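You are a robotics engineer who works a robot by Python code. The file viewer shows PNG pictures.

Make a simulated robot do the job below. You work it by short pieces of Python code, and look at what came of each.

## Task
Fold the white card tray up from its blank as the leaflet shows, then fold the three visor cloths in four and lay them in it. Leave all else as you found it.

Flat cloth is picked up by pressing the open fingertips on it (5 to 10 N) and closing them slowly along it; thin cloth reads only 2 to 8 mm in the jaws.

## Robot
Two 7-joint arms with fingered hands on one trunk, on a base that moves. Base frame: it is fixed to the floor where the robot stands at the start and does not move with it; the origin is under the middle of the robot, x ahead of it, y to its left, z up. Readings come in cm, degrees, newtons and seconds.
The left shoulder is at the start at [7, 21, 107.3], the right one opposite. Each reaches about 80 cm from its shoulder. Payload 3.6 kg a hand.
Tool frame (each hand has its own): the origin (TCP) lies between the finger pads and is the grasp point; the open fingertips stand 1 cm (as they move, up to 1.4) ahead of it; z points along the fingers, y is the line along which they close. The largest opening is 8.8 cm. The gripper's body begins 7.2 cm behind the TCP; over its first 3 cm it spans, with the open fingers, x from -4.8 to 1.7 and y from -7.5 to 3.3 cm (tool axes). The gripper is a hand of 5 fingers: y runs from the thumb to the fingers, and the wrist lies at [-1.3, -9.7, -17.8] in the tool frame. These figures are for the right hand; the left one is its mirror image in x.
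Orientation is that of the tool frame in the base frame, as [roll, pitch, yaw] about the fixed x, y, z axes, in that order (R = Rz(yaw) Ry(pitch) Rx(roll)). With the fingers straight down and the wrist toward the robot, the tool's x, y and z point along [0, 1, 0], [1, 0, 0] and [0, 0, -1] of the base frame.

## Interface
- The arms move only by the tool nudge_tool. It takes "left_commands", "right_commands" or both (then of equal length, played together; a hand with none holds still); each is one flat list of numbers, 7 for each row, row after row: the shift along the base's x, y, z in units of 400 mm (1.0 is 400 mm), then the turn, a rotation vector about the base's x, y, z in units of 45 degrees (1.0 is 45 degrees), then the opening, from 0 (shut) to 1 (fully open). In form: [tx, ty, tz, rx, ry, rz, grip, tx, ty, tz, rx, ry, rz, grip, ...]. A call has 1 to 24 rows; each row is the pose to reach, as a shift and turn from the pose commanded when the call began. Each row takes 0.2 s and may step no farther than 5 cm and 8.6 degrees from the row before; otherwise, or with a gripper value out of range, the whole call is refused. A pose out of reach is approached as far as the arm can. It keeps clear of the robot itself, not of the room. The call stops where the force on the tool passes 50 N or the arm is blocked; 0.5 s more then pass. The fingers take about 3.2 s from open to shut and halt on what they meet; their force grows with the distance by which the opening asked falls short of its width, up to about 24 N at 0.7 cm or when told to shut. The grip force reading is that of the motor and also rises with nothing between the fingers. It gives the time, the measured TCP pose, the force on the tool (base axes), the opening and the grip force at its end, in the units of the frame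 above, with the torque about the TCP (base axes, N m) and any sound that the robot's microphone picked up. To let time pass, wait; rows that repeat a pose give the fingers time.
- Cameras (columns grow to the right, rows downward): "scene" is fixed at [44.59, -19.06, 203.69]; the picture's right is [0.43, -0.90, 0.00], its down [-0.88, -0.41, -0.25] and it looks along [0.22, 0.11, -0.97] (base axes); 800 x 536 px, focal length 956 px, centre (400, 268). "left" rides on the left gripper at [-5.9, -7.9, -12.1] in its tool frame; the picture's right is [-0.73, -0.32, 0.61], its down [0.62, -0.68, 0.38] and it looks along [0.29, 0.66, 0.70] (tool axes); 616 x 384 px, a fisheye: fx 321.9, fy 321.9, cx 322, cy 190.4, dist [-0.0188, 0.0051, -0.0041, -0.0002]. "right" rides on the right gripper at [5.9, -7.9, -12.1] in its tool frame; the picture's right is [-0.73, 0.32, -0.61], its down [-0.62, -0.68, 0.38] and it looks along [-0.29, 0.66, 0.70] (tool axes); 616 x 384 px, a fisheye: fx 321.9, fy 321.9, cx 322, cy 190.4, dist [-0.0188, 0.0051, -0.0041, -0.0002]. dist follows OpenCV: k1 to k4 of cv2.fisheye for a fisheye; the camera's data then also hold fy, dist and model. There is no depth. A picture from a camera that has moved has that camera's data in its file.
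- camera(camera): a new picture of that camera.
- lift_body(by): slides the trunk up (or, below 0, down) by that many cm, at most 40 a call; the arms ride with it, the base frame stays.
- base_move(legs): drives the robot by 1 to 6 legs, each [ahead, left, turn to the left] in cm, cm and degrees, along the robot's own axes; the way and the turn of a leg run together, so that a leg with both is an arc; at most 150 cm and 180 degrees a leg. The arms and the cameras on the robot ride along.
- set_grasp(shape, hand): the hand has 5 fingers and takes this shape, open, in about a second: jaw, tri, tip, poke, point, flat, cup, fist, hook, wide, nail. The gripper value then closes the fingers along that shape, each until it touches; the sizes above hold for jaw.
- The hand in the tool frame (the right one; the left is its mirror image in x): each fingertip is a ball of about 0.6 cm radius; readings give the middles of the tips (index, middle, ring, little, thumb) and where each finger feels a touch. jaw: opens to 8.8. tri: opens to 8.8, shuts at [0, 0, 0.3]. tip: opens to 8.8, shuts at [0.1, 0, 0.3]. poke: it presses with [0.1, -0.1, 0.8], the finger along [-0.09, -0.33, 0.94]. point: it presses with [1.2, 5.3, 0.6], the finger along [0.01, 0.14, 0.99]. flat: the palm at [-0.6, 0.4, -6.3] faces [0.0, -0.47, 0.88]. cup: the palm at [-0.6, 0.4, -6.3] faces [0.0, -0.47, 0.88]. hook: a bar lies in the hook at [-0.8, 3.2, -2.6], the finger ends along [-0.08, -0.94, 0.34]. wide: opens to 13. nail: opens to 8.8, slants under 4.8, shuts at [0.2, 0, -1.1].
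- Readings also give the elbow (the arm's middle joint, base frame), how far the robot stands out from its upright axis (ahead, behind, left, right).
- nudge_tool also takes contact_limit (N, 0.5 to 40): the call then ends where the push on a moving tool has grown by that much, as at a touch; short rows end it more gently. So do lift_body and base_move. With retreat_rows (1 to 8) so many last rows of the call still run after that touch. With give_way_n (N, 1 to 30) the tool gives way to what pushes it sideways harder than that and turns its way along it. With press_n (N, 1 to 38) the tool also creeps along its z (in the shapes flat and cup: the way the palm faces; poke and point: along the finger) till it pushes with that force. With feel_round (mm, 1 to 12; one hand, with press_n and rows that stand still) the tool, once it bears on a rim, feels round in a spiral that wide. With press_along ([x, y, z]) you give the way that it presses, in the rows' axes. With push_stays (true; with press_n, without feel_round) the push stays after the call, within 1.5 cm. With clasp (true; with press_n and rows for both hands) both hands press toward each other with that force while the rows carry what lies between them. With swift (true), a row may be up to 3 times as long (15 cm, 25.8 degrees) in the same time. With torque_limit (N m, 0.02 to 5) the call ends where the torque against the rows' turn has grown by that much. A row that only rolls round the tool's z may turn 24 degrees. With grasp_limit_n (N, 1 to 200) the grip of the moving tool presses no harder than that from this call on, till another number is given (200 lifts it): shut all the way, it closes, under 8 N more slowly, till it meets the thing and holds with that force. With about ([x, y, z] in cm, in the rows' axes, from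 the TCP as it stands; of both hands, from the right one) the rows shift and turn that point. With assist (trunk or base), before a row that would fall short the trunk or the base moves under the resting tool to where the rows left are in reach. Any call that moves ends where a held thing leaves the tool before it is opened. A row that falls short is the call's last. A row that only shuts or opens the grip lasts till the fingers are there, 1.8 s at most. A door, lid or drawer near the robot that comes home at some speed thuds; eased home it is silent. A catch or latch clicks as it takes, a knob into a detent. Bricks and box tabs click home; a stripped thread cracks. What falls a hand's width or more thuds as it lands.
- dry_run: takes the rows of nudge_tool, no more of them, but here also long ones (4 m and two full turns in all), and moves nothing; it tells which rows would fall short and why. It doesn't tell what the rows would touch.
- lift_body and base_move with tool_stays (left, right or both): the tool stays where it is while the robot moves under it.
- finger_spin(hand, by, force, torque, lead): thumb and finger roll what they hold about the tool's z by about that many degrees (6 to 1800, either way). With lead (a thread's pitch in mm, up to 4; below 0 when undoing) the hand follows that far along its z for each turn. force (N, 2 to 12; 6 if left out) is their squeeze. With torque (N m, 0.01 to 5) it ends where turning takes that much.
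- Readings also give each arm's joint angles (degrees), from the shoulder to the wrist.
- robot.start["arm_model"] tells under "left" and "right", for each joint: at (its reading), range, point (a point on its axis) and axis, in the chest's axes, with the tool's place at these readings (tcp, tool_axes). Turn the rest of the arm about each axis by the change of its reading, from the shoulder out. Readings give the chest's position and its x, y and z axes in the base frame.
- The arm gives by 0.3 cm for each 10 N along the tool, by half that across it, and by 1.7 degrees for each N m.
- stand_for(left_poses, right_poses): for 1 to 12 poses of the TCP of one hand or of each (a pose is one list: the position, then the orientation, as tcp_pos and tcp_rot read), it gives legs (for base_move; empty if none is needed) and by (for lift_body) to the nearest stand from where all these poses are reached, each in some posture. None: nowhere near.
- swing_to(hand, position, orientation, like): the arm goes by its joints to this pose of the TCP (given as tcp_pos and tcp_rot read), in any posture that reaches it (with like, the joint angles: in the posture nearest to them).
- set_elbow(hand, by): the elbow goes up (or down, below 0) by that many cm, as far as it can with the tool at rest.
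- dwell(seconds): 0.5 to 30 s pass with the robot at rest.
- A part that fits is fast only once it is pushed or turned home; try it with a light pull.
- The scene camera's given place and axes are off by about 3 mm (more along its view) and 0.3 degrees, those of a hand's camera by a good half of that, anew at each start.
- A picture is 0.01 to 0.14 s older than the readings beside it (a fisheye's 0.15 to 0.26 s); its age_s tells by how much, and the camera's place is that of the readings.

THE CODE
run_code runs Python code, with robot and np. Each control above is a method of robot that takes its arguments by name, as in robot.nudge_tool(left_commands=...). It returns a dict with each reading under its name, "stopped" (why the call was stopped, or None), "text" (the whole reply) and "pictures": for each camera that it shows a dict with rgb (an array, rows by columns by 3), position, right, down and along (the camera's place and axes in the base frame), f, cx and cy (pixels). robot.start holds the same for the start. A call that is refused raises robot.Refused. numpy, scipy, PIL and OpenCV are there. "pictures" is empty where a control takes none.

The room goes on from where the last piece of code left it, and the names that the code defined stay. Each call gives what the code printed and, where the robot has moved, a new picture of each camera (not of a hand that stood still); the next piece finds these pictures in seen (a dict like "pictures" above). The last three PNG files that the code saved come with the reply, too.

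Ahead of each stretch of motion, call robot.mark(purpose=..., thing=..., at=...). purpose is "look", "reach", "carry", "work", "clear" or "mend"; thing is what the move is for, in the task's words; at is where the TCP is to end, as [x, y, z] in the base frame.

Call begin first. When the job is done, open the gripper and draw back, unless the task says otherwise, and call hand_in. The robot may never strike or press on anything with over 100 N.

Request:
begin()

```text
The code runs in /workdir/runs/start0.
time: 0.0
left_tcp_pos: [55.04, 14.23, 95.59]
left_tcp_rot: [180.0, 0.0, 90.0]
left_ft_force: [0.0, 0.0, 0.0]
left_ft_torque: [0.0, 0.0, 0.0]
left_grip_width: 8.77
left_finger_force: 0.0
left_shape: jaw
left_fingertips: [[-0.51, 4.91, 0.17], [0.94, 5.04, 0.31], [2.38, 4.98, 0.01], [3.61, 4.78, -1.61], [0.02, -5.03, 0.11]]
left_joint angles: [112.9, 43.7, -107.0, 110.3, 70.0, -69.1, 71.9]
left_elbow: [29.5, 40.2, 115.9]
right_tcp_pos: [46.4, -32.86, 96.43]
right_tcp_rot: [180.0, 0.0, 90.0]
right_ft_force: [0.0, 0.0, 0.0]
right_ft_torque: [0.0, 0.0, 0.0]
right_grip_width: 8.77
right_finger_force: 0.0
right_shape: jaw
right_fingertips: [[0.52, 4.85, 0.19], [-0.83, 5.04, 0.35], [-2.33, 5.02, 0.04], [-3.59, 4.78, -1.71], [0.02, -5.04, 0.09]]
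right_joint angles: [-6.3, 133.3, -3.0, 124.6, 90.5, -29.5, 51.3]
right_elbow: [12.2, -43.5, 127.8]
trunk travel left (down, up): [-60.9, 33.1]
robot x, y, heading: [-0.05, 0.0, -0.2]
stands out: [61.0, 27.0, 47.0, 51.0]
chest position: [0.26, -0.05, 107.27]
chest axes: [[1.0, 0.0001, -0.0024], [-0.0001, 1.0, 0.0004], [0.0024, -0.0004, 1.0]]
at 0 s; pictures: scene, right, left
```

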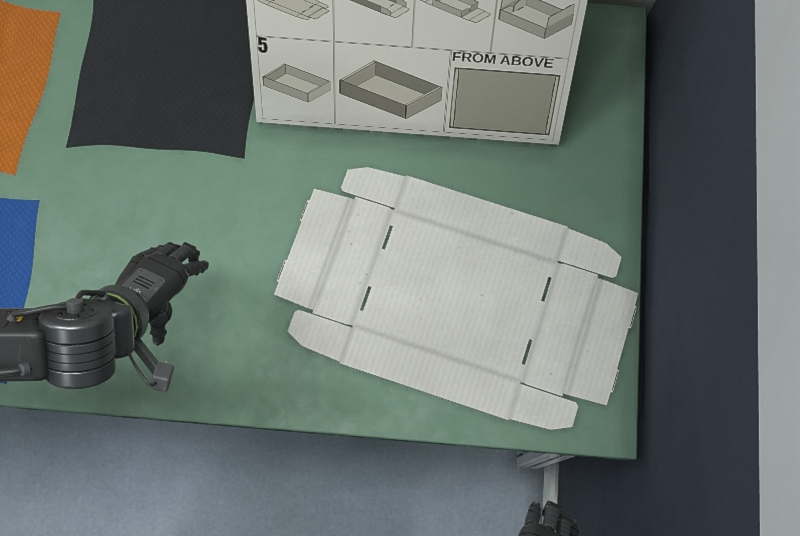

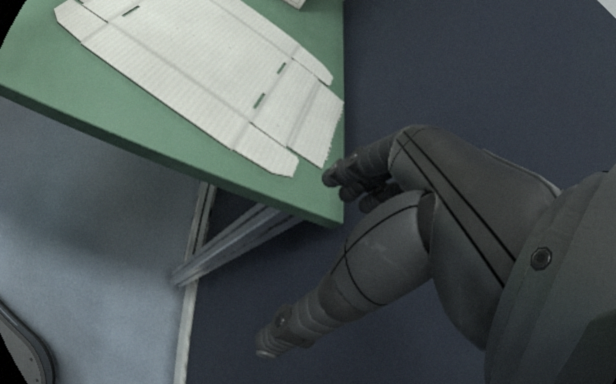

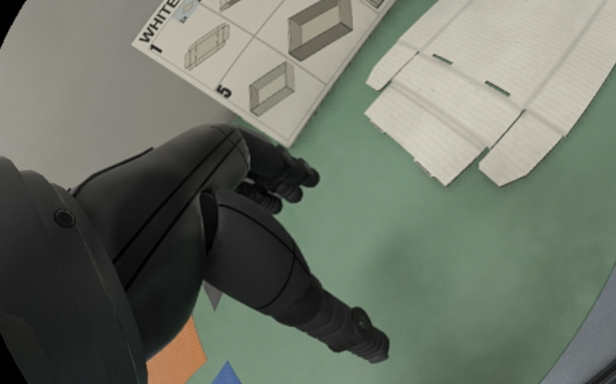

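```python
import numpy as np, cv2, json
from PIL import Image
print(robot.start.keys())
for k,v in robot.start.items():
    if k not in('pictures','text'): print(k, v)
P=robot.start['pictures']
for k,p in P.items():
    print(k,{a:b for a,b in p.items() if a!='rgb'}, p['rgb'].shape)
def save(img,name,scale=1,box=None):
    im=Image.fromarray(img)
    if box: im=im.crop(box)
    if scale!=1: im=im.resize((int(im.width*scale),int(im.height*scale)),Image.LANCZOS)
    im.save(name)
save(P['scene']['rgb'],'s0.png',2)
save(P['scene']['rgb'],'s1.png',4,(230,0,610,160))
save(P['left']['rgb'],'l0.png',4,(110,0,420,170))
print([m for m in dir(robot) if not m.startswith('_')])
```

```text
dict_keys(['stopped', 'text', 'time', 'left_tcp_pos', 'left_tcp_rot', 'left_ft_force', 'left_ft_torque', 'left_grip_width', 'left_finger_force', 'left_shape', 'left_fingertips', 'left_joint angles', 'left_elbow', 'right_tcp_pos', 'right_tcp_rot', 'right_ft_force', 'right_ft_torque', 'right_grip_width', 'right_finger_force', 'right_shape', 'right_fingertips', 'right_joint angles', 'right_elbow', 'trunk travel left (down, up)', 'robot x, y, heading', 'stands out', 'chest position', 'chest axes', 'pictures', 'arm_model'])
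stopped None
time 0.0
left_tcp_pos [55.04, 14.23, 95.59]
left_tcp_rot [180.0, 0.0, 90.0]
left_ft_force [0.0, 0.0, 0.0]
left_ft_torque [0.0, 0.0, 0.0]
left_grip_width 8.77
left_finger_force 0.0
left_shape jaw
left_fingertips [[-0.51, 4.91, 0.17], [0.94, 5.04, 0.31], [2.38, 4.98, 0.01], [3.61, 4.78, -1.61], [0.02, -5.03, 0.11]]
left_joint angles [112.9, 43.7, -107.0, 110.3, 70.0, -69.1, 71.9]
left_elbow [29.5, 40.2, 115.9]
right_tcp_pos [46.4, -32.86, 96.43]
right_tcp_rot [180.0, 0.0, 90.0]
right_ft_force [0.0, 0.0, 0.0]
right_ft_torque [0.0, 0.0, 0.0]
right_grip_width 8.77
right_finger_force 0.0
right_shape jaw
right_fingertips [[0.52, 4.85, 0.19], [-0.83, 5.04, 0.35], [-2.33, 5.02, 0.04], [-3.59, 4.78, -1.71], [0.02, -5.04, 0.09]]
right_joint angles [-6.3, 133.3, -3.0, 124.6, 90.5, -29.5, 51.3]
right_elbow [12.2, -43.5, 127.8]
trunk travel left (down, up) [-60.9, 33.1]
robot x, y, heading [-0.05, 0.0, -0.2]
stands out [61.0, 27.0, 47.0, 51.0]
chest position [0.26, -0.05, 107.27]
chest axes [[1.0, 0.0001, -0.0024], [-0.0001, 1.0, 0.0004], [0.0024, -0.0004, 1.0]]
arm_model {'left': {'at': [112.94, 43.69, -106.99, 110.28, 69.96, -69.13, 71.87], 'range': [[-66.0, 170.0], [-23.0, 147.0], [-147.0, 147.0], [2.0, 144.0], [-164.0, 164.0], [-81.0, 81.0], [-172.0, 172.0]], 'point': [[6.74, 14.28, 0.02], [6.74, 21.08, 0.02], [12.86, 27.44, 2.63], [29.25, 40.26, 8.68], [35.96, 33.17, 8.45], [44.81, 15.58, 6.33], [48.14, 15.58, 1.95]], 'axis': [[0.0, -1.0, 0.0004], [-0.3921, 0.0004, 0.9199], [-0.6652, -0.6909, -0.2832], [0.1893, 0.2109, -0.959], [-0.4469, 0.8881, 0.1071], [-0.7565, -0.3113, -0.5751], [-0.6053, 0.0005, 0.796]], 'slides': [False, False, False, False, False, False, False], 'tcp': [54.57, 14.31, -11.41], 'tool_axes': [[0.0002, 1.0, -0.0004], [1.0, -0.0002, 0.0044], [0.0044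, -0.0004, -1.0]]}, 'right': {'at': [-6.3, 133.29, -2.99, 124.62, 90.51, -29.5, 51.3], 'range': [[-66.0, 170.0], [-23.0, 147.0], [-147.0, 147.0], [2.0, 144.0], [-164.0, 164.0], [-81.0, 81.0], [-172.0, 172.0]], 'point': [[6.74, -14.19, 0.04], [6.74, -20.98, 0.04], [7.42, -27.68, 6.32], [11.88, -43.41, 20.54], [20.88, -41.63, 17.21], [36.17, -34.03, 7.18], [39.49, -34.03, 2.8]], 'axis': [[0.0, -1.0, 0.0004], [-0.9942, 0.0, 0.1074], [0.0736, -0.7276, 0.6821], [0.1299, 0.6851, 0.7168], [0.7719, 0.3839, -0.5068], [0.6212, -0.6252, 0.4725], [0.6051, -0.0005, -0.7961]], 'slides': [False, False, False, False, False, False, False], 'tcp': [45.93, -32.78, -10.57], 'tool_axes': [[0.0002, 1.0, -0.0005], [1.0, -0.0002, 0.0041], [0.0041, -0.0005, -1.0]]}}
scene {'position': array([ 44.59, -19.06, 203.69]), 'right': array([ 0.4279, -0.9038,  0.    ]), 'down': array([-0.8756, -0.4145, -0.2479]), 'along': array([ 0.224 ,  0.106 , -0.9688]), 'f': 955.7, 'cx': 400.0, 'cy': 268.0, 'age_s': 0.045} (536, 800, 3)
right {'position': array([ 38.48, -26.99, 108.54]), 'right': array([ 0.3232, -0.7259,  0.6072]), 'down': array([-0.6823, -0.6233, -0.382 ]), 'along': array([ 0.6557, -0.2908, -0.6967]), 'f': 321.9, 'cx': 322.0, 'cy': 190.4, 'fy': 321.9, 'dist': array([-0.0188,  0.0051, -0.0041, -0.0002]), 'model': 'fisheye', 'age_s': 0.178} (384, 616, 3)
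left {'position': array([ 47.13,   8.35, 107.68]), 'right': array([-0.3241, -0.726 , -0.6065]), 'down': array([-0.6812,  0.624 , -0.3829]), 'along': array([ 0.6564,  0.2891, -0.6968]), 'f': 321.9, 'cx': 322.0, 'cy': 190.4, 'fy': 321.9, 'dist': array([-0.0188,  0.0051, -0.0041, -0.0002]), 'model': 'fisheye', 'age_s': 0.195} (384, 616, 3)
['Refused', 'start']
at 0 s; pictures: s0.png, s1.png, l0.png
```

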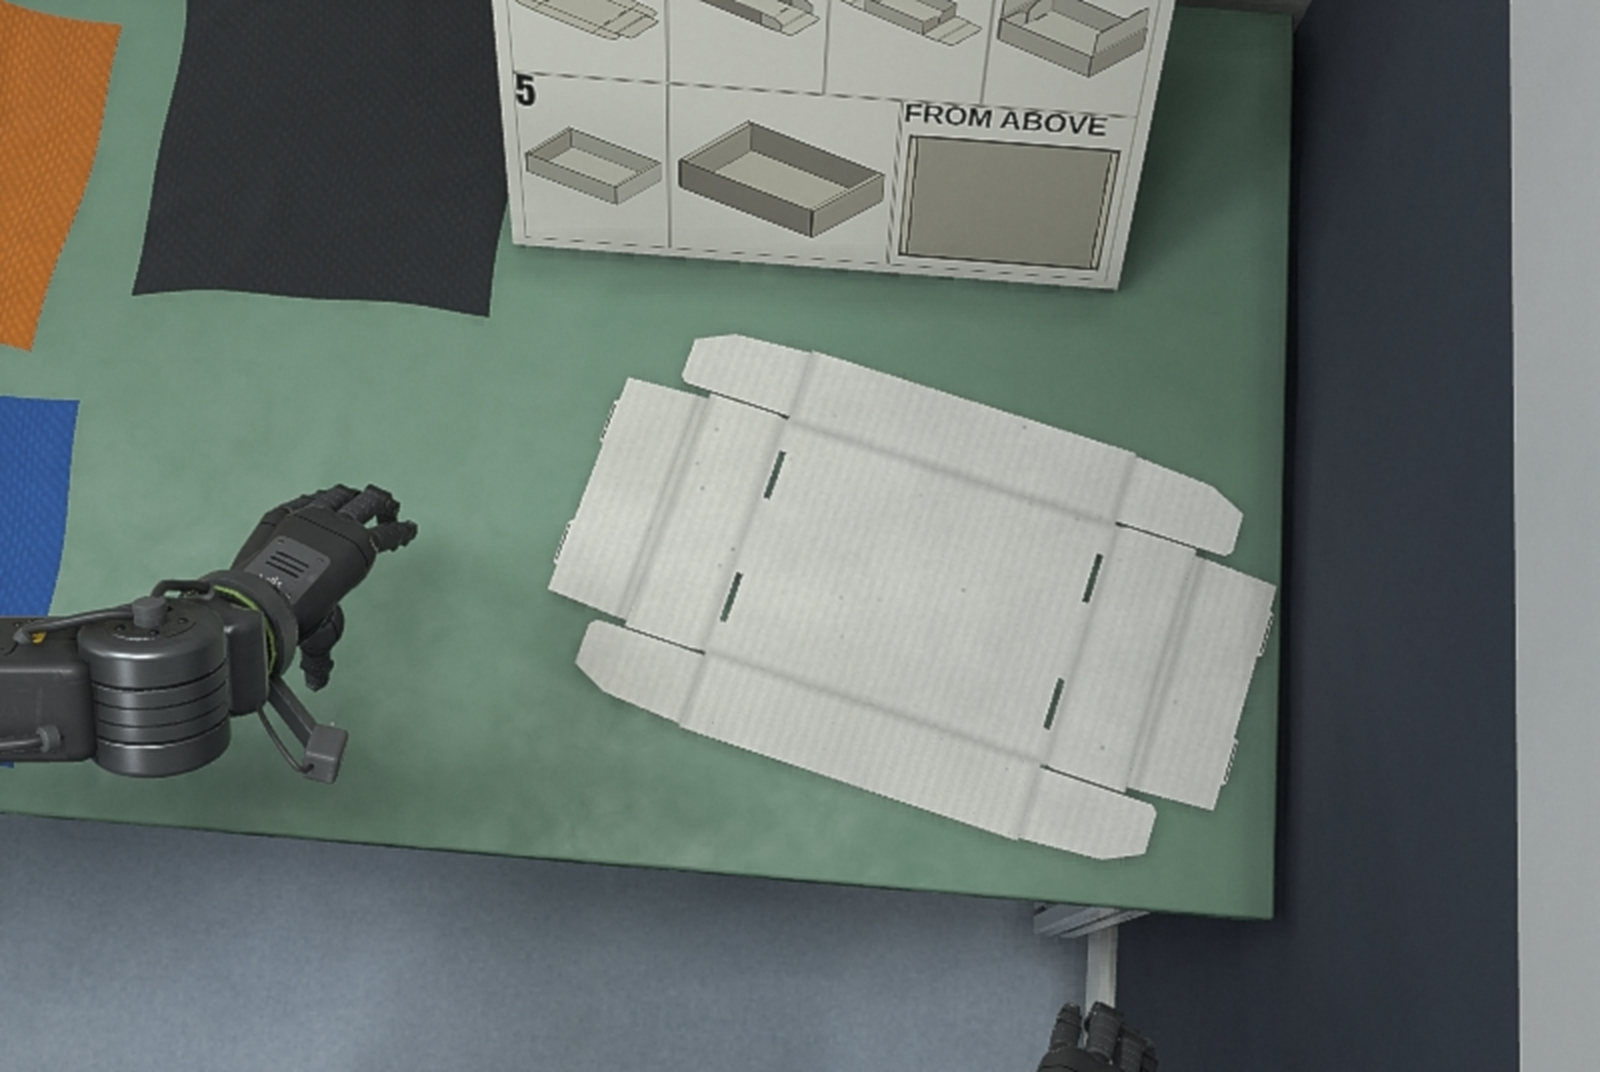

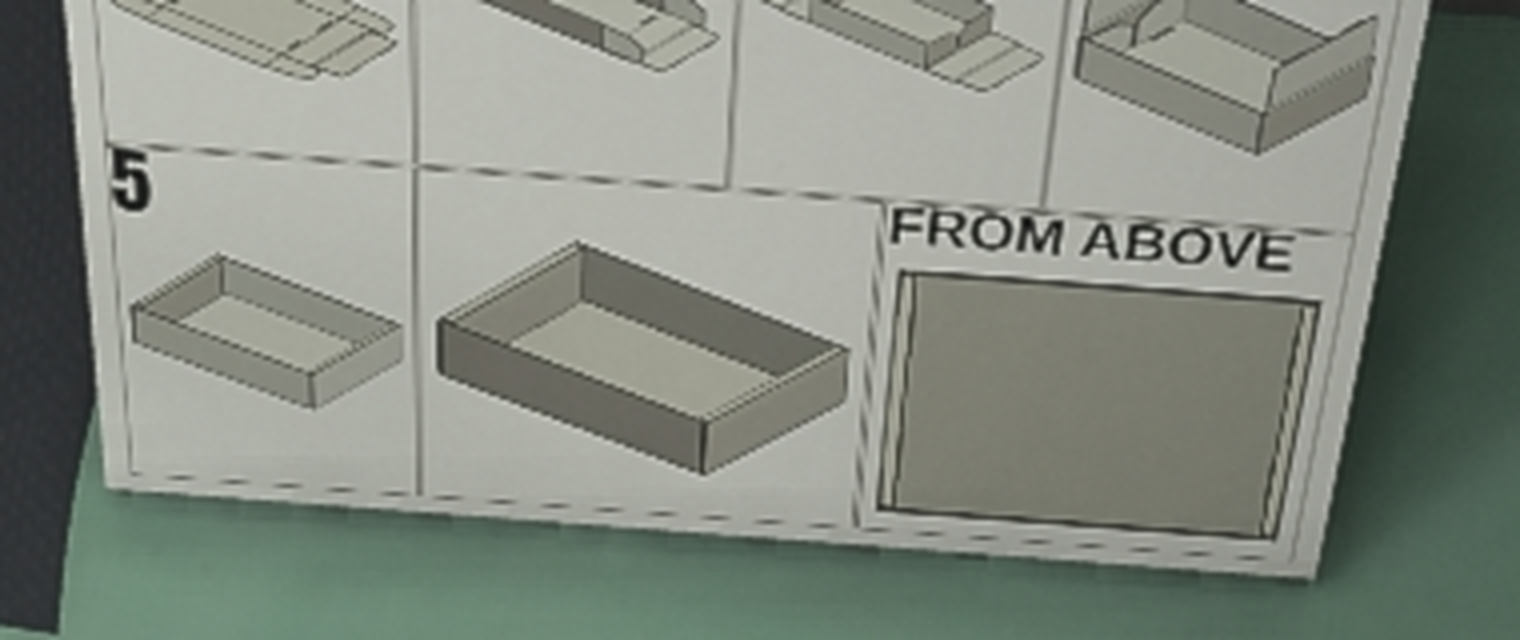

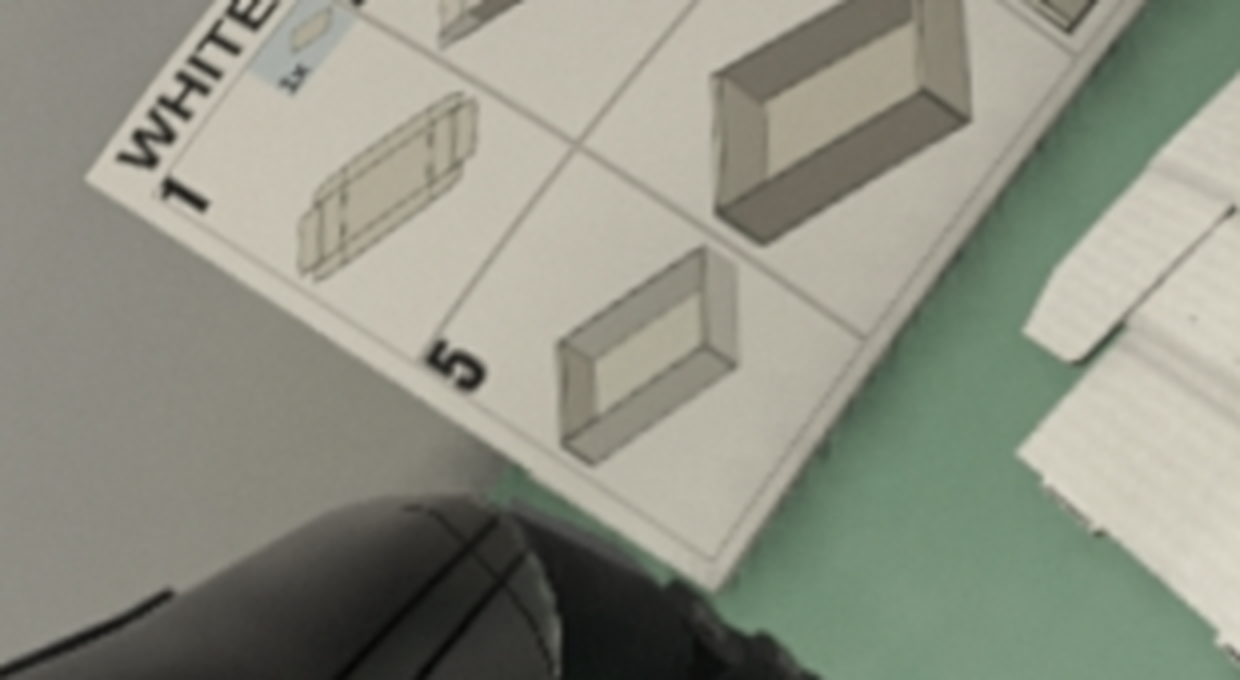

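```python
from scipy.spatial.transform import Rotation as Rot
def ray(p,u,v):
    if p.get('model')=='fisheye':
        K=np.array([[p['f'],0,p['cx']],[0,p['fy'],p['cy']],[0,0,1.]])
        xd=(u-p['cx'])/p['f']; yd=(v-p['cy'])/p['fy']; td=np.hypot(xd,yd); k=p['dist']; t=td
        for _ in range(20):
            t=td/(1+k[0]*t**2+k[1]*t**4+k[2]*t**6+k[3]*t**8)
        s=np.sin(t)/max(td,1e-9); d=np.array([xd*s,yd*s,np.cos(t)])
    else:
        d=np.array([(u-p['cx'])/p['f'],(v-p['cy'])/p['f'],1.])
    w=d[0]*np.array(p['right'])+d[1]*np.array(p['down'])+d[2]*np.array(p['along'])
    return np.array(p['position'],float), w/np.linalg.norm(w)
def proj(p,X):
    X=np.asarray(X,float); d=X-np.array(p['position'])
    x=d@np.array(p['right']); y=d@np.array(p['down']); z=d@np.array(p['along'])
    if p.get('model')=='fisheye':
        r=np.hypot(x,y); t=np.arctan2(r,z); k=p['dist']
        td=t*(1+k[0]*t**2+k[1]*t**4+k[2]*t**6+k[3]*t**8)
        return np.stack([p['cx']+p['f']*td*x/np.maximum(r,1e-9), p['cy']+p['fy']*td*y/np.maximum(r,1e-9)],-1)
    return np.stack([p['cx']+p['f']*x/z,p['cy']+p['f']*y/z],-1)
def onz(p,u,v,z):
    o,d=ray(p,u,v); return o+d*(z-o[2])/d[2]
def tri(obs):
    A=np.zeros((3,3));b=np.zeros(3);L=[]
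    for p,u,v in obs:
        o,d=ray(p,u,v); M=np.eye(3)-np.outer(d,d); A+=M;b+=M@o;L.append((M,o))
    X=np.linalg.solve(A,b); return X,[round(float(np.linalg.norm(M@(X-o))),2) for M,o in L]
S0,R0,L0=P['scene'],P['right'],P['left']
save(R0['rgb'],'r0.png',4,(40,0,360,240))
save(L0['rgb'],'l0.png',5,(350,0,616,200))
save(S0['rgb'],'s0.png',4,(260,150,660,450))
```

```text
at 0 s; pictures: r0.png, l0.png, s0.png
```

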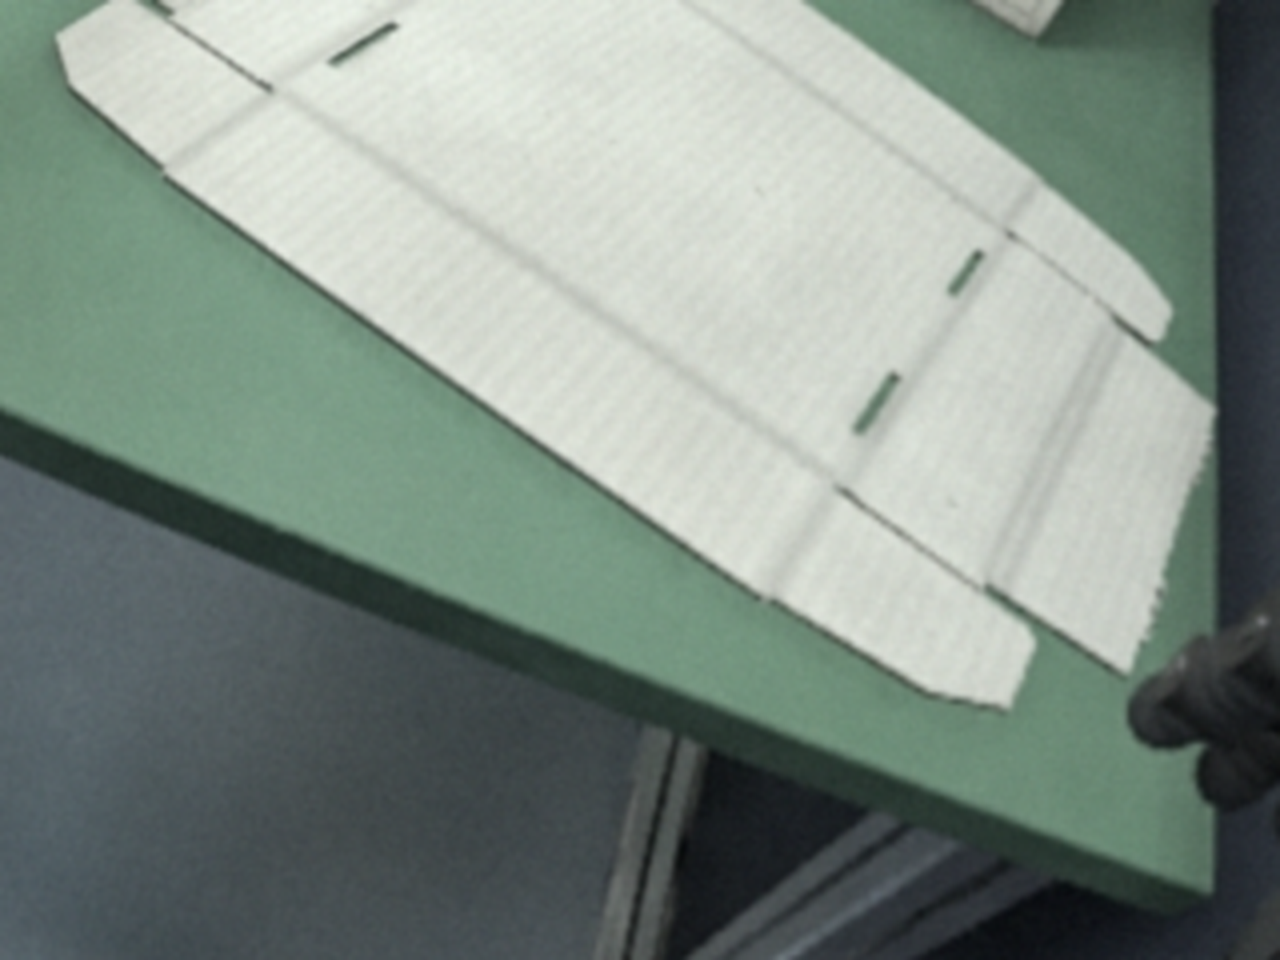

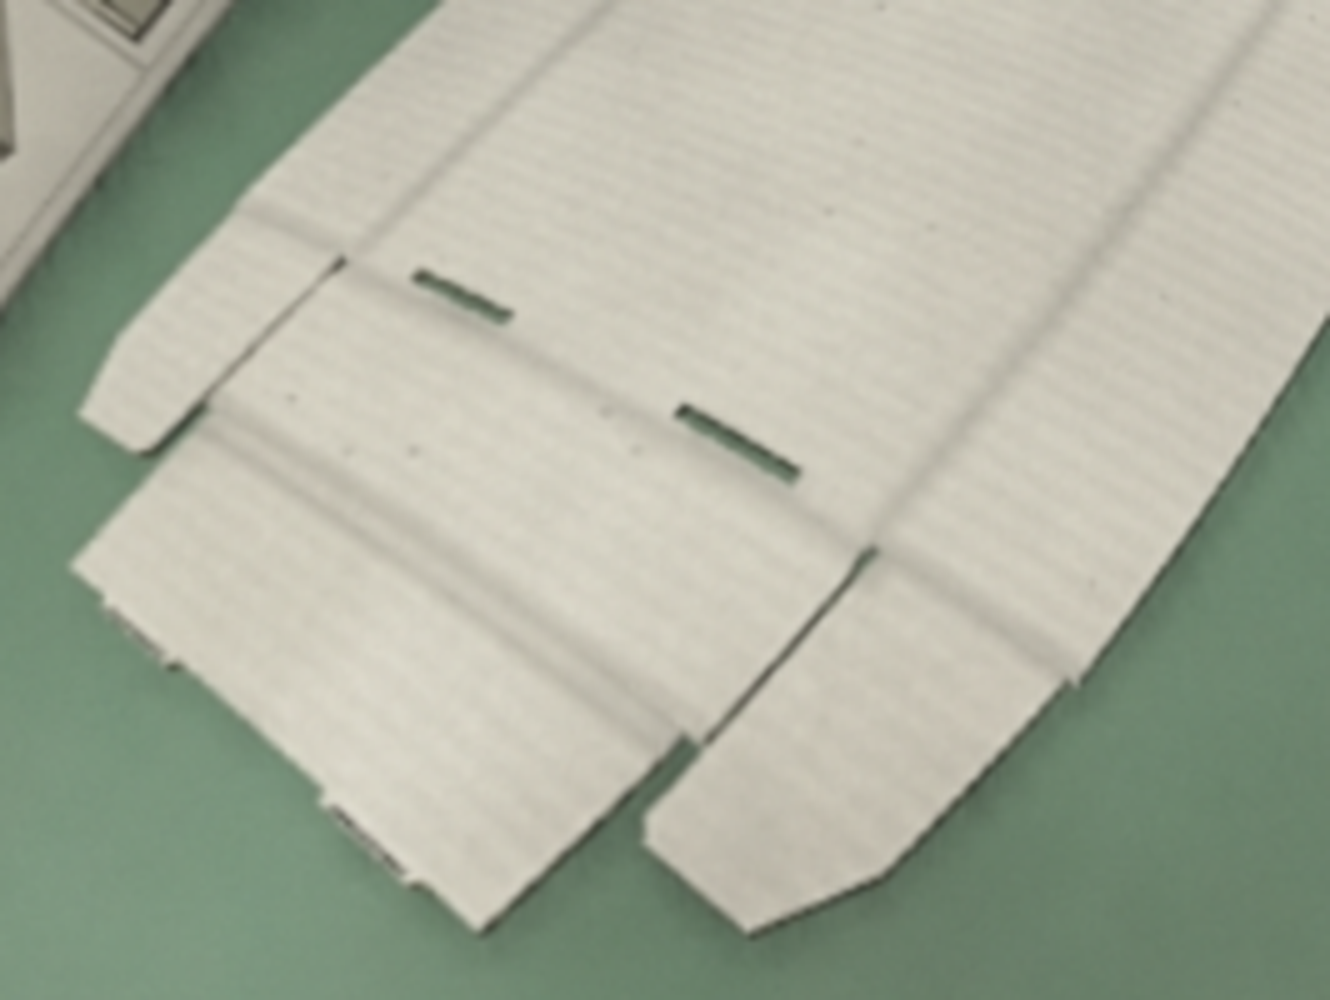

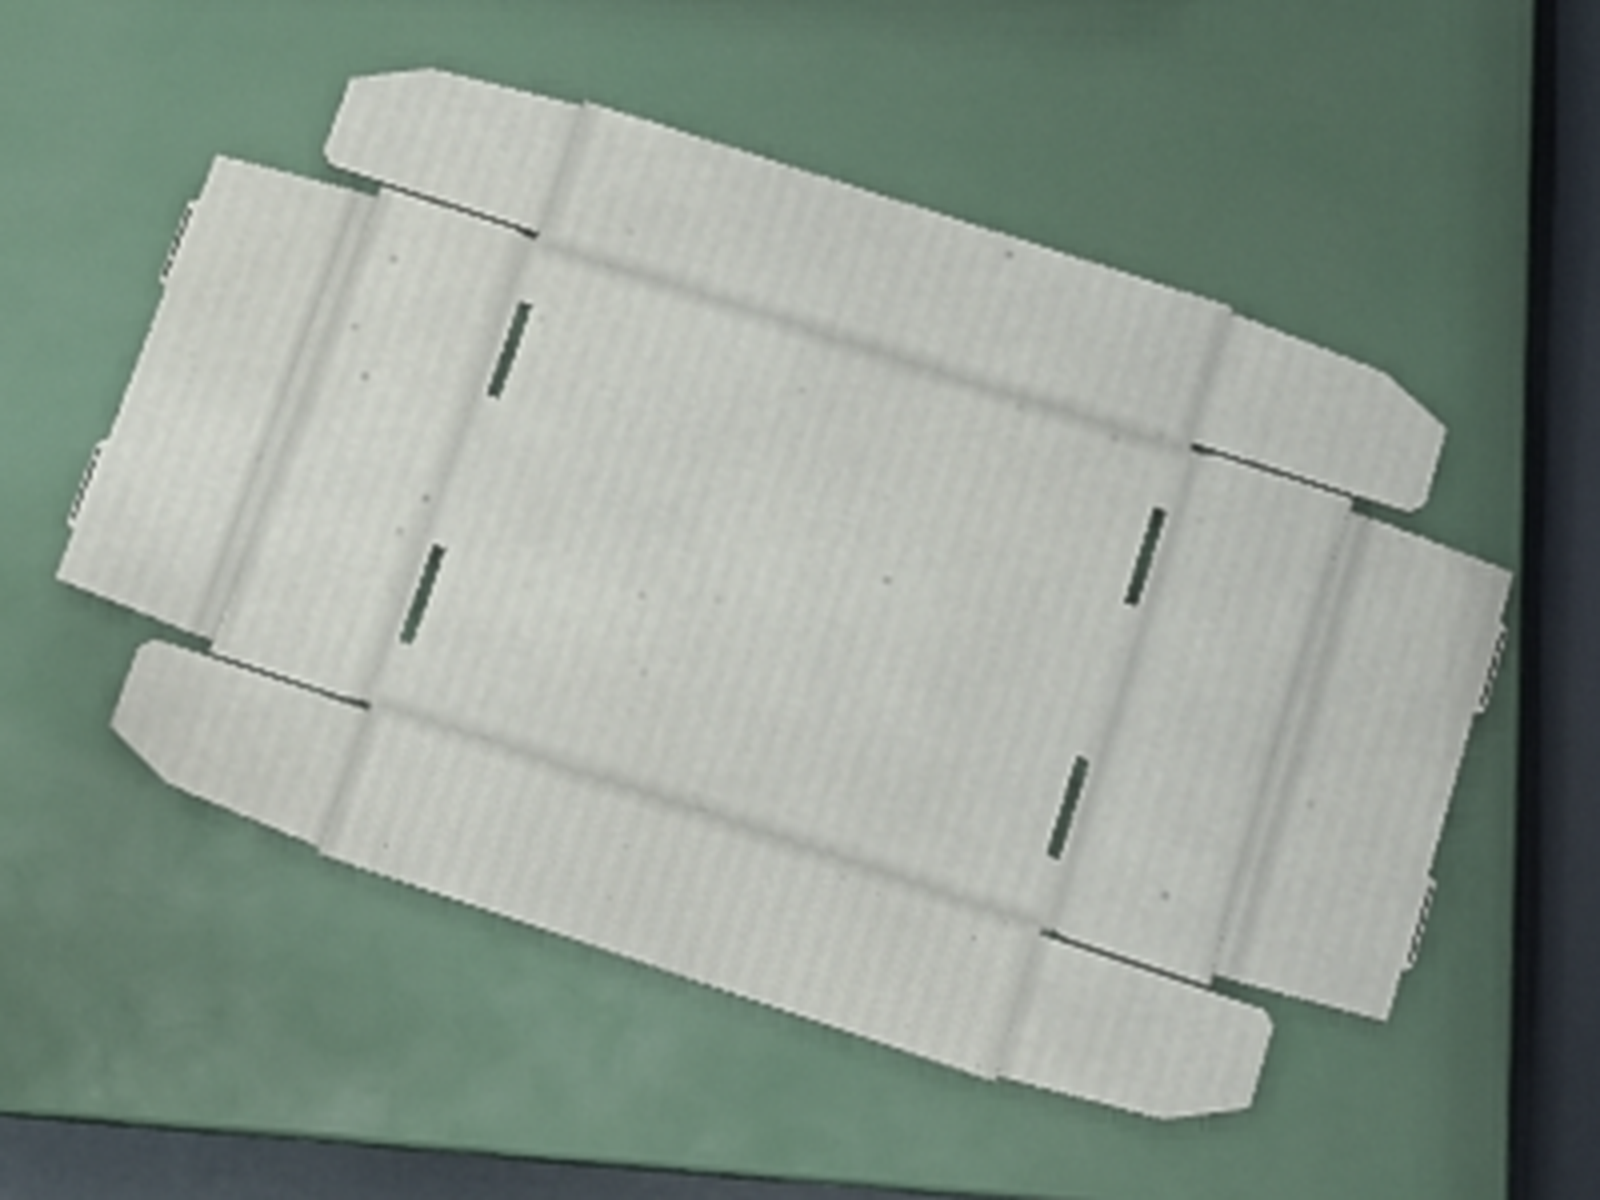

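```python
def s_(u,v): return (S0,260+u/4-0.5,150+v/4-0.5)
def r_(u,v): return (R0,40+u/4-0.5,v/4-0.5)
def l_(u,v): return (L0,350+u/5-0.5,v/5-0.5)
pts={
'base NL':[s_(370,706),r_(273,90),l_(876,548)],
'base FL':[s_(538,236),l_(345,259)],
'base NR':[s_(1042,931),r_(838,487)],
'base FR':[s_(1192,447),r_(1007,233)],
'slotNL':[s_(423,594),r_(363,43),l_(738,442)],
'slotFL':[s_(510,350),l_(463,295)],
'slotNR':[s_(1068,807),r_(877,403)],
'slotFR':[s_(1146,556),r_(966,273)],
'wallN L':[s_(318,851),r_(164,177),l_(1077,688)],
'wallN R':[s_(996,1080),r_(764,600)],
'wallF L':[s_(586,100),l_(238,203)],
'wallF R':[s_(1230,306),r_(1036,176)],
'earNL tip':[s_(110,724),r_(56,37),l_(750,935)],
'earNL 2':[s_(166,781),r_(70,86),l_(884,877)],
'earNR tip':[s_(1251,1106),r_(1009,708)],
'earNR 2':[s_(1166,1120),r_(928,692)],
'earFL tip':[s_(350,78),l_(77,412)],
'earFR tip':[s_(1446,429),r_(1173,310)],
'innerL N':[s_(56,577),l_(481,934)],
'innerL F':[s_(217,154),l_(70,566)],
'innerR N':[s_(1387,1021),r_(1128,674)],
'innerR F':[s_(1513,573),r_(1217,409)],
'outerL N':[s_(212,652),l_(703,745)],
'outerL F':[s_(380,187),l_(207,400)],
'outerR N':[s_(1211,984),r_(985,588)],
'outerR F':[s_(1352,500),r_(1113,315)],
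'table NR':[(S0,1273/2-.5,918/2-.5),r_(1213,893)],
}
T={}
for k,o in pts.items():
    X,e=tri(o); T[k]=X; print(k,X.round(2),e)
```

```text
base NL [63.27 -3.34 80.31] [0.12, 0.16, 0.16]
base FL [80.24 -1.25 80.59] [0.07, 0.07]
base NR [ 66.02 -26.21  80.13] [0.09, 0.09]
base FR [ 83.04 -24.19  80.03] [0.02, 0.02]
slotNL [67.4  -3.26 80.35] [0.1, 0.2, 0.19]
slotFL [76.15 -2.19 80.72] [0.01, 0.01]
slotNR [ 70.1  -25.32  80.08] [0.06, 0.06]
slotFR [ 78.92 -24.27  80.1 ] [0.02, 0.02]
wallN L [58.27 -4.01 80.04] [0.24, 0.17, 0.18]
wallN R [ 61.02 -26.77  79.93] [0.06, 0.06]
wallF L [85.25 -0.75 80.69] [0.03, 0.03]
wallF R [ 88.11 -23.29  80.03] [0.12, 0.12]
earNL tip [59.1   4.12 80.08] [0.14, 0.11, 0.14]
earNL 2 [58.17  1.53 80.14] [0.21, 0.15, 0.18]
earNR tip [ 63.71 -34.46  80.13] [0.05, 0.05]
earNR 2 [ 62.15 -32.15  80.14] [0.03, 0.03]
earFL tip [82.52  6.93 80.81] [0.05, 0.05]
earFR tip [ 87.2  -31.59  80.18] [0.02, 0.02]
innerL N [62.74  8.   80.35] [0.06, 0.06]
innerL F [78.19  9.84 80.58] [0.03, 0.03]
innerR N [ 68.06 -37.32  80.3 ] [0.03, 0.03]
innerR F [ 83.53 -35.47  80.31] [0.02, 0.02]
outerL N [62.68  2.22 80.43] [0.04, 0.04]
outerL F [79.47  4.28 80.67] [0.02, 0.02]
outerR N [ 66.74 -31.77  80.27] [0.06, 0.06]
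outerR F [ 83.6  -29.7   80.15] [0.01, 0.01]
table NR [ 63.41 -43.37  80.01] [0.05, 0.05]
at 0 s; pictures: none, as the robot has not moved
```

```python
def topdown(p,xr,yr,z=80.0,s=10,grid=5,name=None):
    # picture: up = +x, left = +y
    xs=np.arange(xr[1],xr[0],-1/s); ys=np.arange(yr[1],yr[0],-1/s)
    Y,X=np.meshgrid(ys,xs); Pw=np.stack([X,Y,np.full_like(X,z)],-1)
    uv=proj(p,Pw).astype(np.float32)
    im=cv2.remap(p['rgb'],uv[...,0],uv[...,1],cv2.INTER_CUBIC).copy()
    if grid:
        ov=im.copy()
        for x in np.arange(np.ceil(xr[0]/grid)*grid,xr[1],grid):
            r=int(round((xr[1]-x)*s)); cv2.line(ov,(0,r),(im.shape[1],r),(255,255,0),1); cv2.putText(im,'%d'%x,(2,r-2),0,0.45,(255,60,60),1); cv2.putText(ov,'%d'%x,(2,r-2),0,0.45,(255,60,60),1)
        for y in np.arange(np.ceil(yr[0]/grid)*grid,yr[1],grid):
            c=int(round((yr[1]-y)*s)); cv2.line(ov,(c,0),(c,im.shape[0]),(255,255,0),1); cv2.putText(im,'%d'%y,(c+2,12),0,0.45,(255,60,60),1); cv2.putText(ov,'%d'%y,(c+2,12),0,0.45,(255,60,60),1)
        im=cv2.addWeighted(im,0.75,ov,0.25,0)
    if name: Image.fromarray(im).save(name)
    return im
topdown(S0,(10,130),(-60,80),name='t0.png')
topdown(L0,(10,130),(-60,80),name='t1.png')
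for nm,(u,v) in {'edgeL':(0,406),'cornerNR':(636,458.5),'cornerFR':(646,8),'leafL':(256.5,122),'leafR':(559,145),'blk1':(66.5,147),'blk2':(244.5,158),'or1':(16,175),'or2':(60,12),'bl1':(39,200),'bl2':(7,383)}.items():
    print(nm,onz(S0,u,v,80).round(1))
```

```text
edgeL [34.6 33.2 80. ]
cornerNR [ 63.4 -43.3  80. ]
cornerFR [123.1 -21.   80. ]
leafL [83.6 21.5 80. ]
leafR [ 98.4 -17.9  80. ]
blk1 [69.1 43.5 80. ]
blk2 [78.2 20.5 80. ]
or1 [62.6 47.6 80. ]
or2 [86.6 54.8 80. ]
bl1 [60.8 43.  80. ]
bl2 [37.5 33.9 80. ]
at 0 s; pictures: t0.png, t1.png
```

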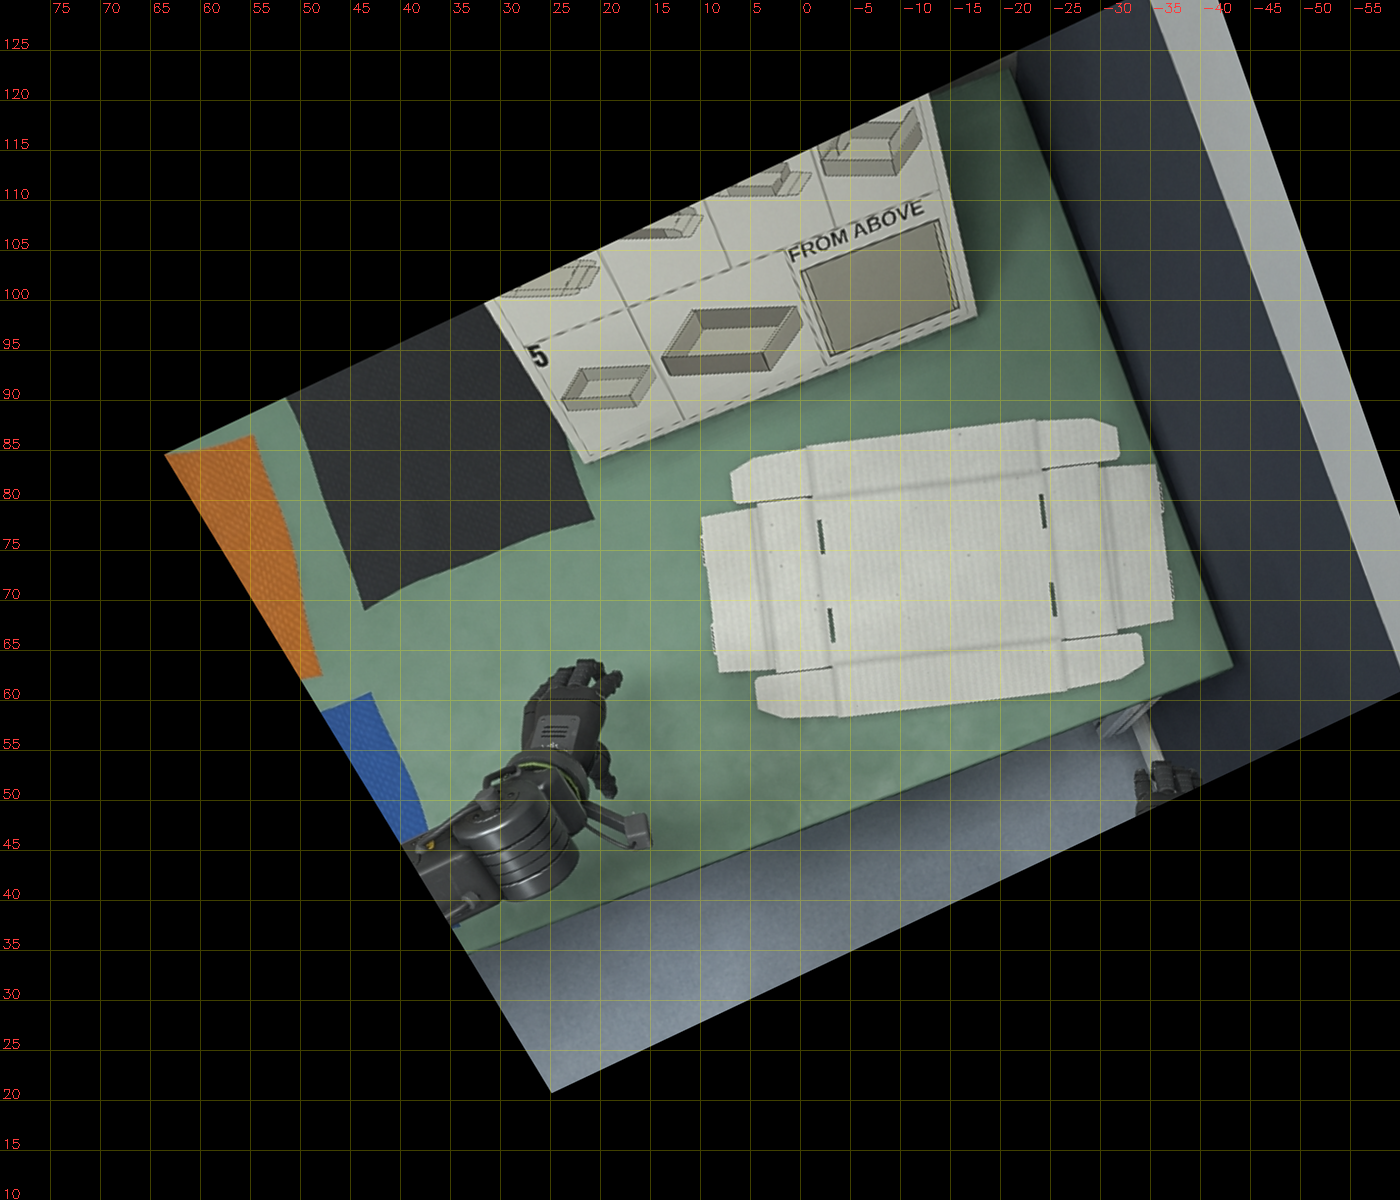

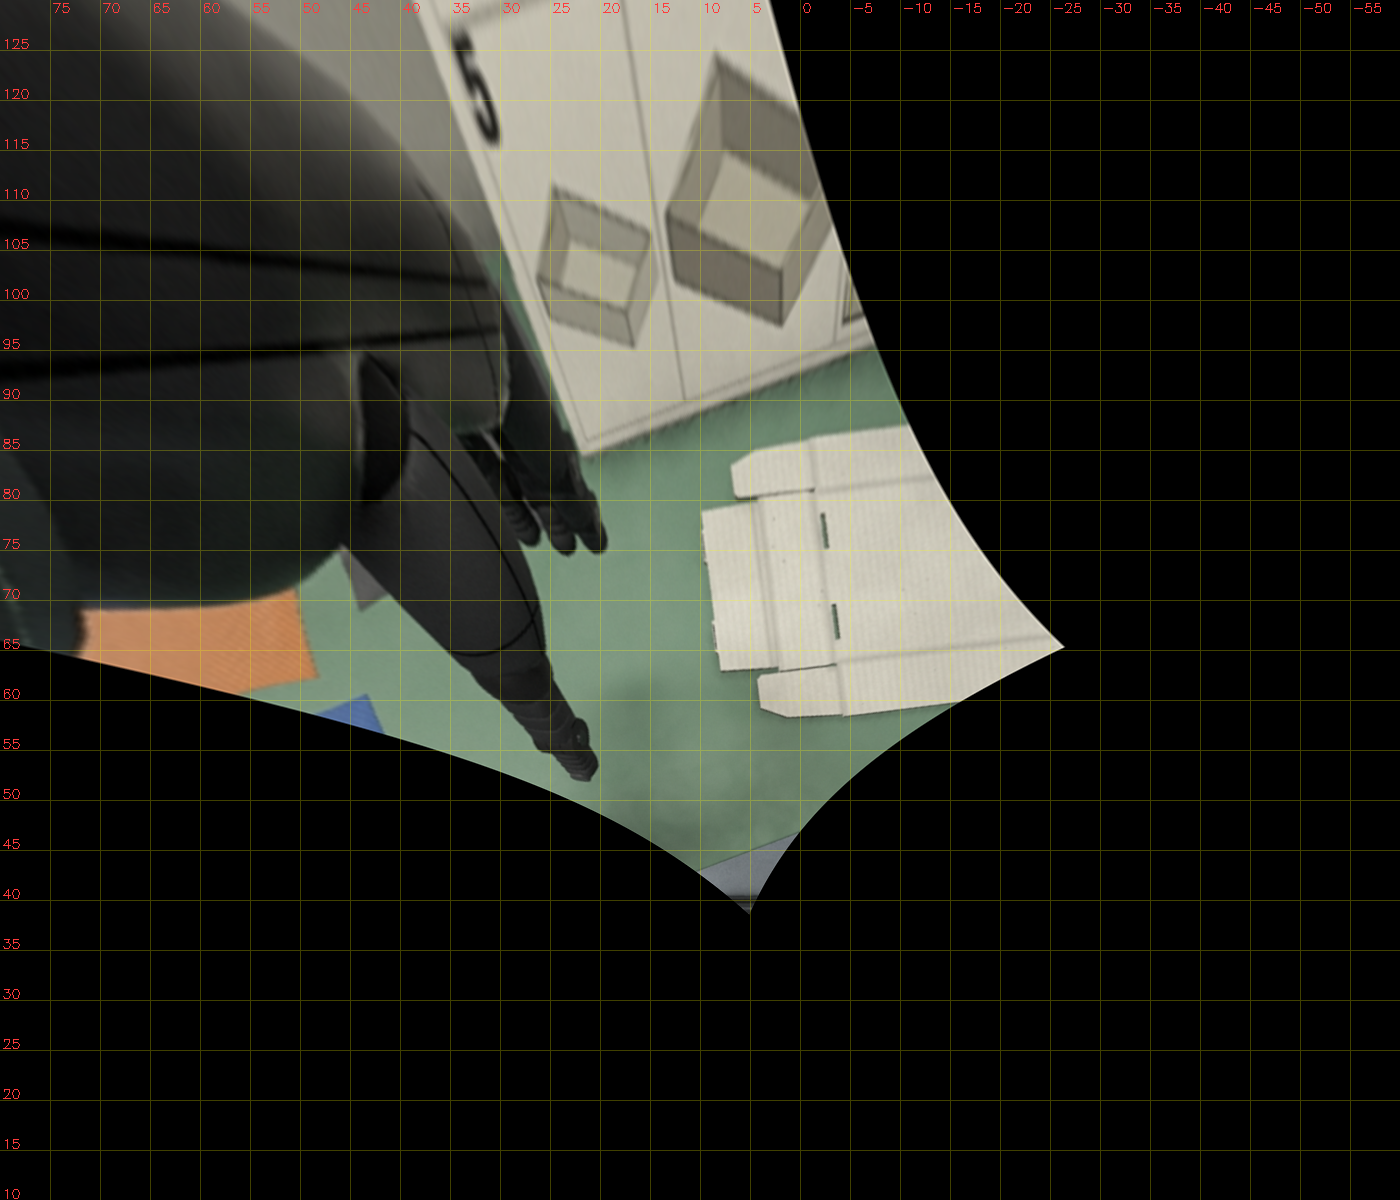

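```python
th=np.radians(20.6); A_=np.array([np.cos(th),np.sin(th),0]); B_=np.array([-np.sin(th),np.cos(th),0]); Z_=np.array([0,0,1.])
def tab(X): X=np.asarray(X); return np.array([X@A_,X@B_,X[2]])
def untab(a,b,z): return a*A_+b*B_+z*Z_
for u,v in [(559,480),(557,500),(543,480)]:
    print('floor S',tab(onz(S0,u,v,0)).round(1))
for u,v in [(199,290),(187,380),(209,200),(185,290)]:
    print('floor R',tab(onz(R0,u,v,0)).round(1))
for z in (120,130,140,150,160):
    print(z,[tab(onz(S0,u,v,z)).round(1) for u,v in [(755,5),(759,530)]],[tab(onz(R0,u,v,z)).round(1) for u,v in [(597,1),(615,17)]])
print('table',tab(onz(S0,636,458.5,80)),tab(onz(S0,646,8,80)),tab(onz(S0,0,406,80)))
for k in T: print(k,tab(T[k]).round(1))
im=S0['rgb'].astype(float); im=np.clip((im/255)**0.5*255,0,255).astype(np.uint8)
save(im,'s0.png',2)
im=R0['rgb'].astype(float); im=np.clip((im/255)**0.5*255,0,255).astype(np.uint8)
save(im,'r0.png',2)
```

```text
floor S [ 44.3 -66.    0. ]
floor S [ 40.2 -65.7   0. ]
floor S [ 44.  -62.7   0. ]
floor R [ 46.7 -67.7   0. ]
floor R [ 14.9 -67.5   0. ]
floor R [ 81.  -64.7   0. ]
floor R [ 45.4 -62.8   0. ]
120 [array([ 85.5, -64. , 120. ]), array([ 36.1, -63.9, 120. ])] [array([ 55.1, -64.9, 120. ]), array([ 51.4, -64.5, 120. ])]
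130 [array([ 79.5, -60.4, 130. ]), array([ 36. , -60.2, 130. ])] [array([ 80.1, -87.6, 130. ]), array([ 73. , -86.9, 130. ])]
140 [array([ 73.5, -56.7, 140. ]), array([ 35.9, -56.6, 140. ])] [array([ 105. , -110.4,  140. ]), array([  94.7, -109.3,  140. ])]
150 [array([ 67.4, -53.1, 150. ]), array([ 35.7, -53. , 150. ])] [array([ 130. , -133.1,  150. ]), array([ 116.4, -131.7,  150. ])]
160 [array([ 61.4, -49.4, 160. ]), array([ 35.6, -49.4, 160. ])] [array([ 154.9, -155.8,  160. ]), array([ 138.1, -154.1,  160. ])]
table [ 44.13295419 -62.88035892  80.        ] [107.8824971  -62.94643119  80.        ] [44.02278922 18.91753165 80.        ]
base NL [ 58.  -25.4  80.3]
base FL [ 74.7 -29.4  80.6]
base NR [ 52.6 -47.8  80.1]
base FR [ 69.2 -51.9  80. ]
slotNL [ 61.9 -26.8  80.3]
slotFL [ 70.5 -28.8  80.7]
slotNR [ 56.7 -48.4  80.1]
slotFR [ 65.3 -50.5  80.1]
wallN L [ 53.1 -24.2  80. ]
wallN R [ 47.7 -46.5  79.9]
wallF L [ 79.5 -30.7  80.7]
wallF R [ 74.3 -52.8  80. ]
earNL tip [ 56.8 -16.9  80.1]
earNL 2 [ 55.  -19.   80.1]
earNR tip [ 47.5 -54.7  80.1]
earNR 2 [ 46.9 -52.   80.1]
earFL tip [ 79.7 -22.5  80.8]
earFR tip [ 70.5 -60.3  80.2]
innerL N [ 61.5 -14.6  80.3]
innerL F [ 76.7 -18.3  80.6]
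innerR N [ 50.6 -58.9  80.3]
innerR F [ 65.7 -62.6  80.3]
outerL N [ 59.4 -20.   80.4]
outerL F [ 75.9 -24.   80.7]
outerR N [ 51.3 -53.2  80.3]
outerR F [ 67.8 -57.2  80.2]
table NR [ 44.1 -62.9  80. ]
at 0 s; pictures: s0.png, r0.png
```

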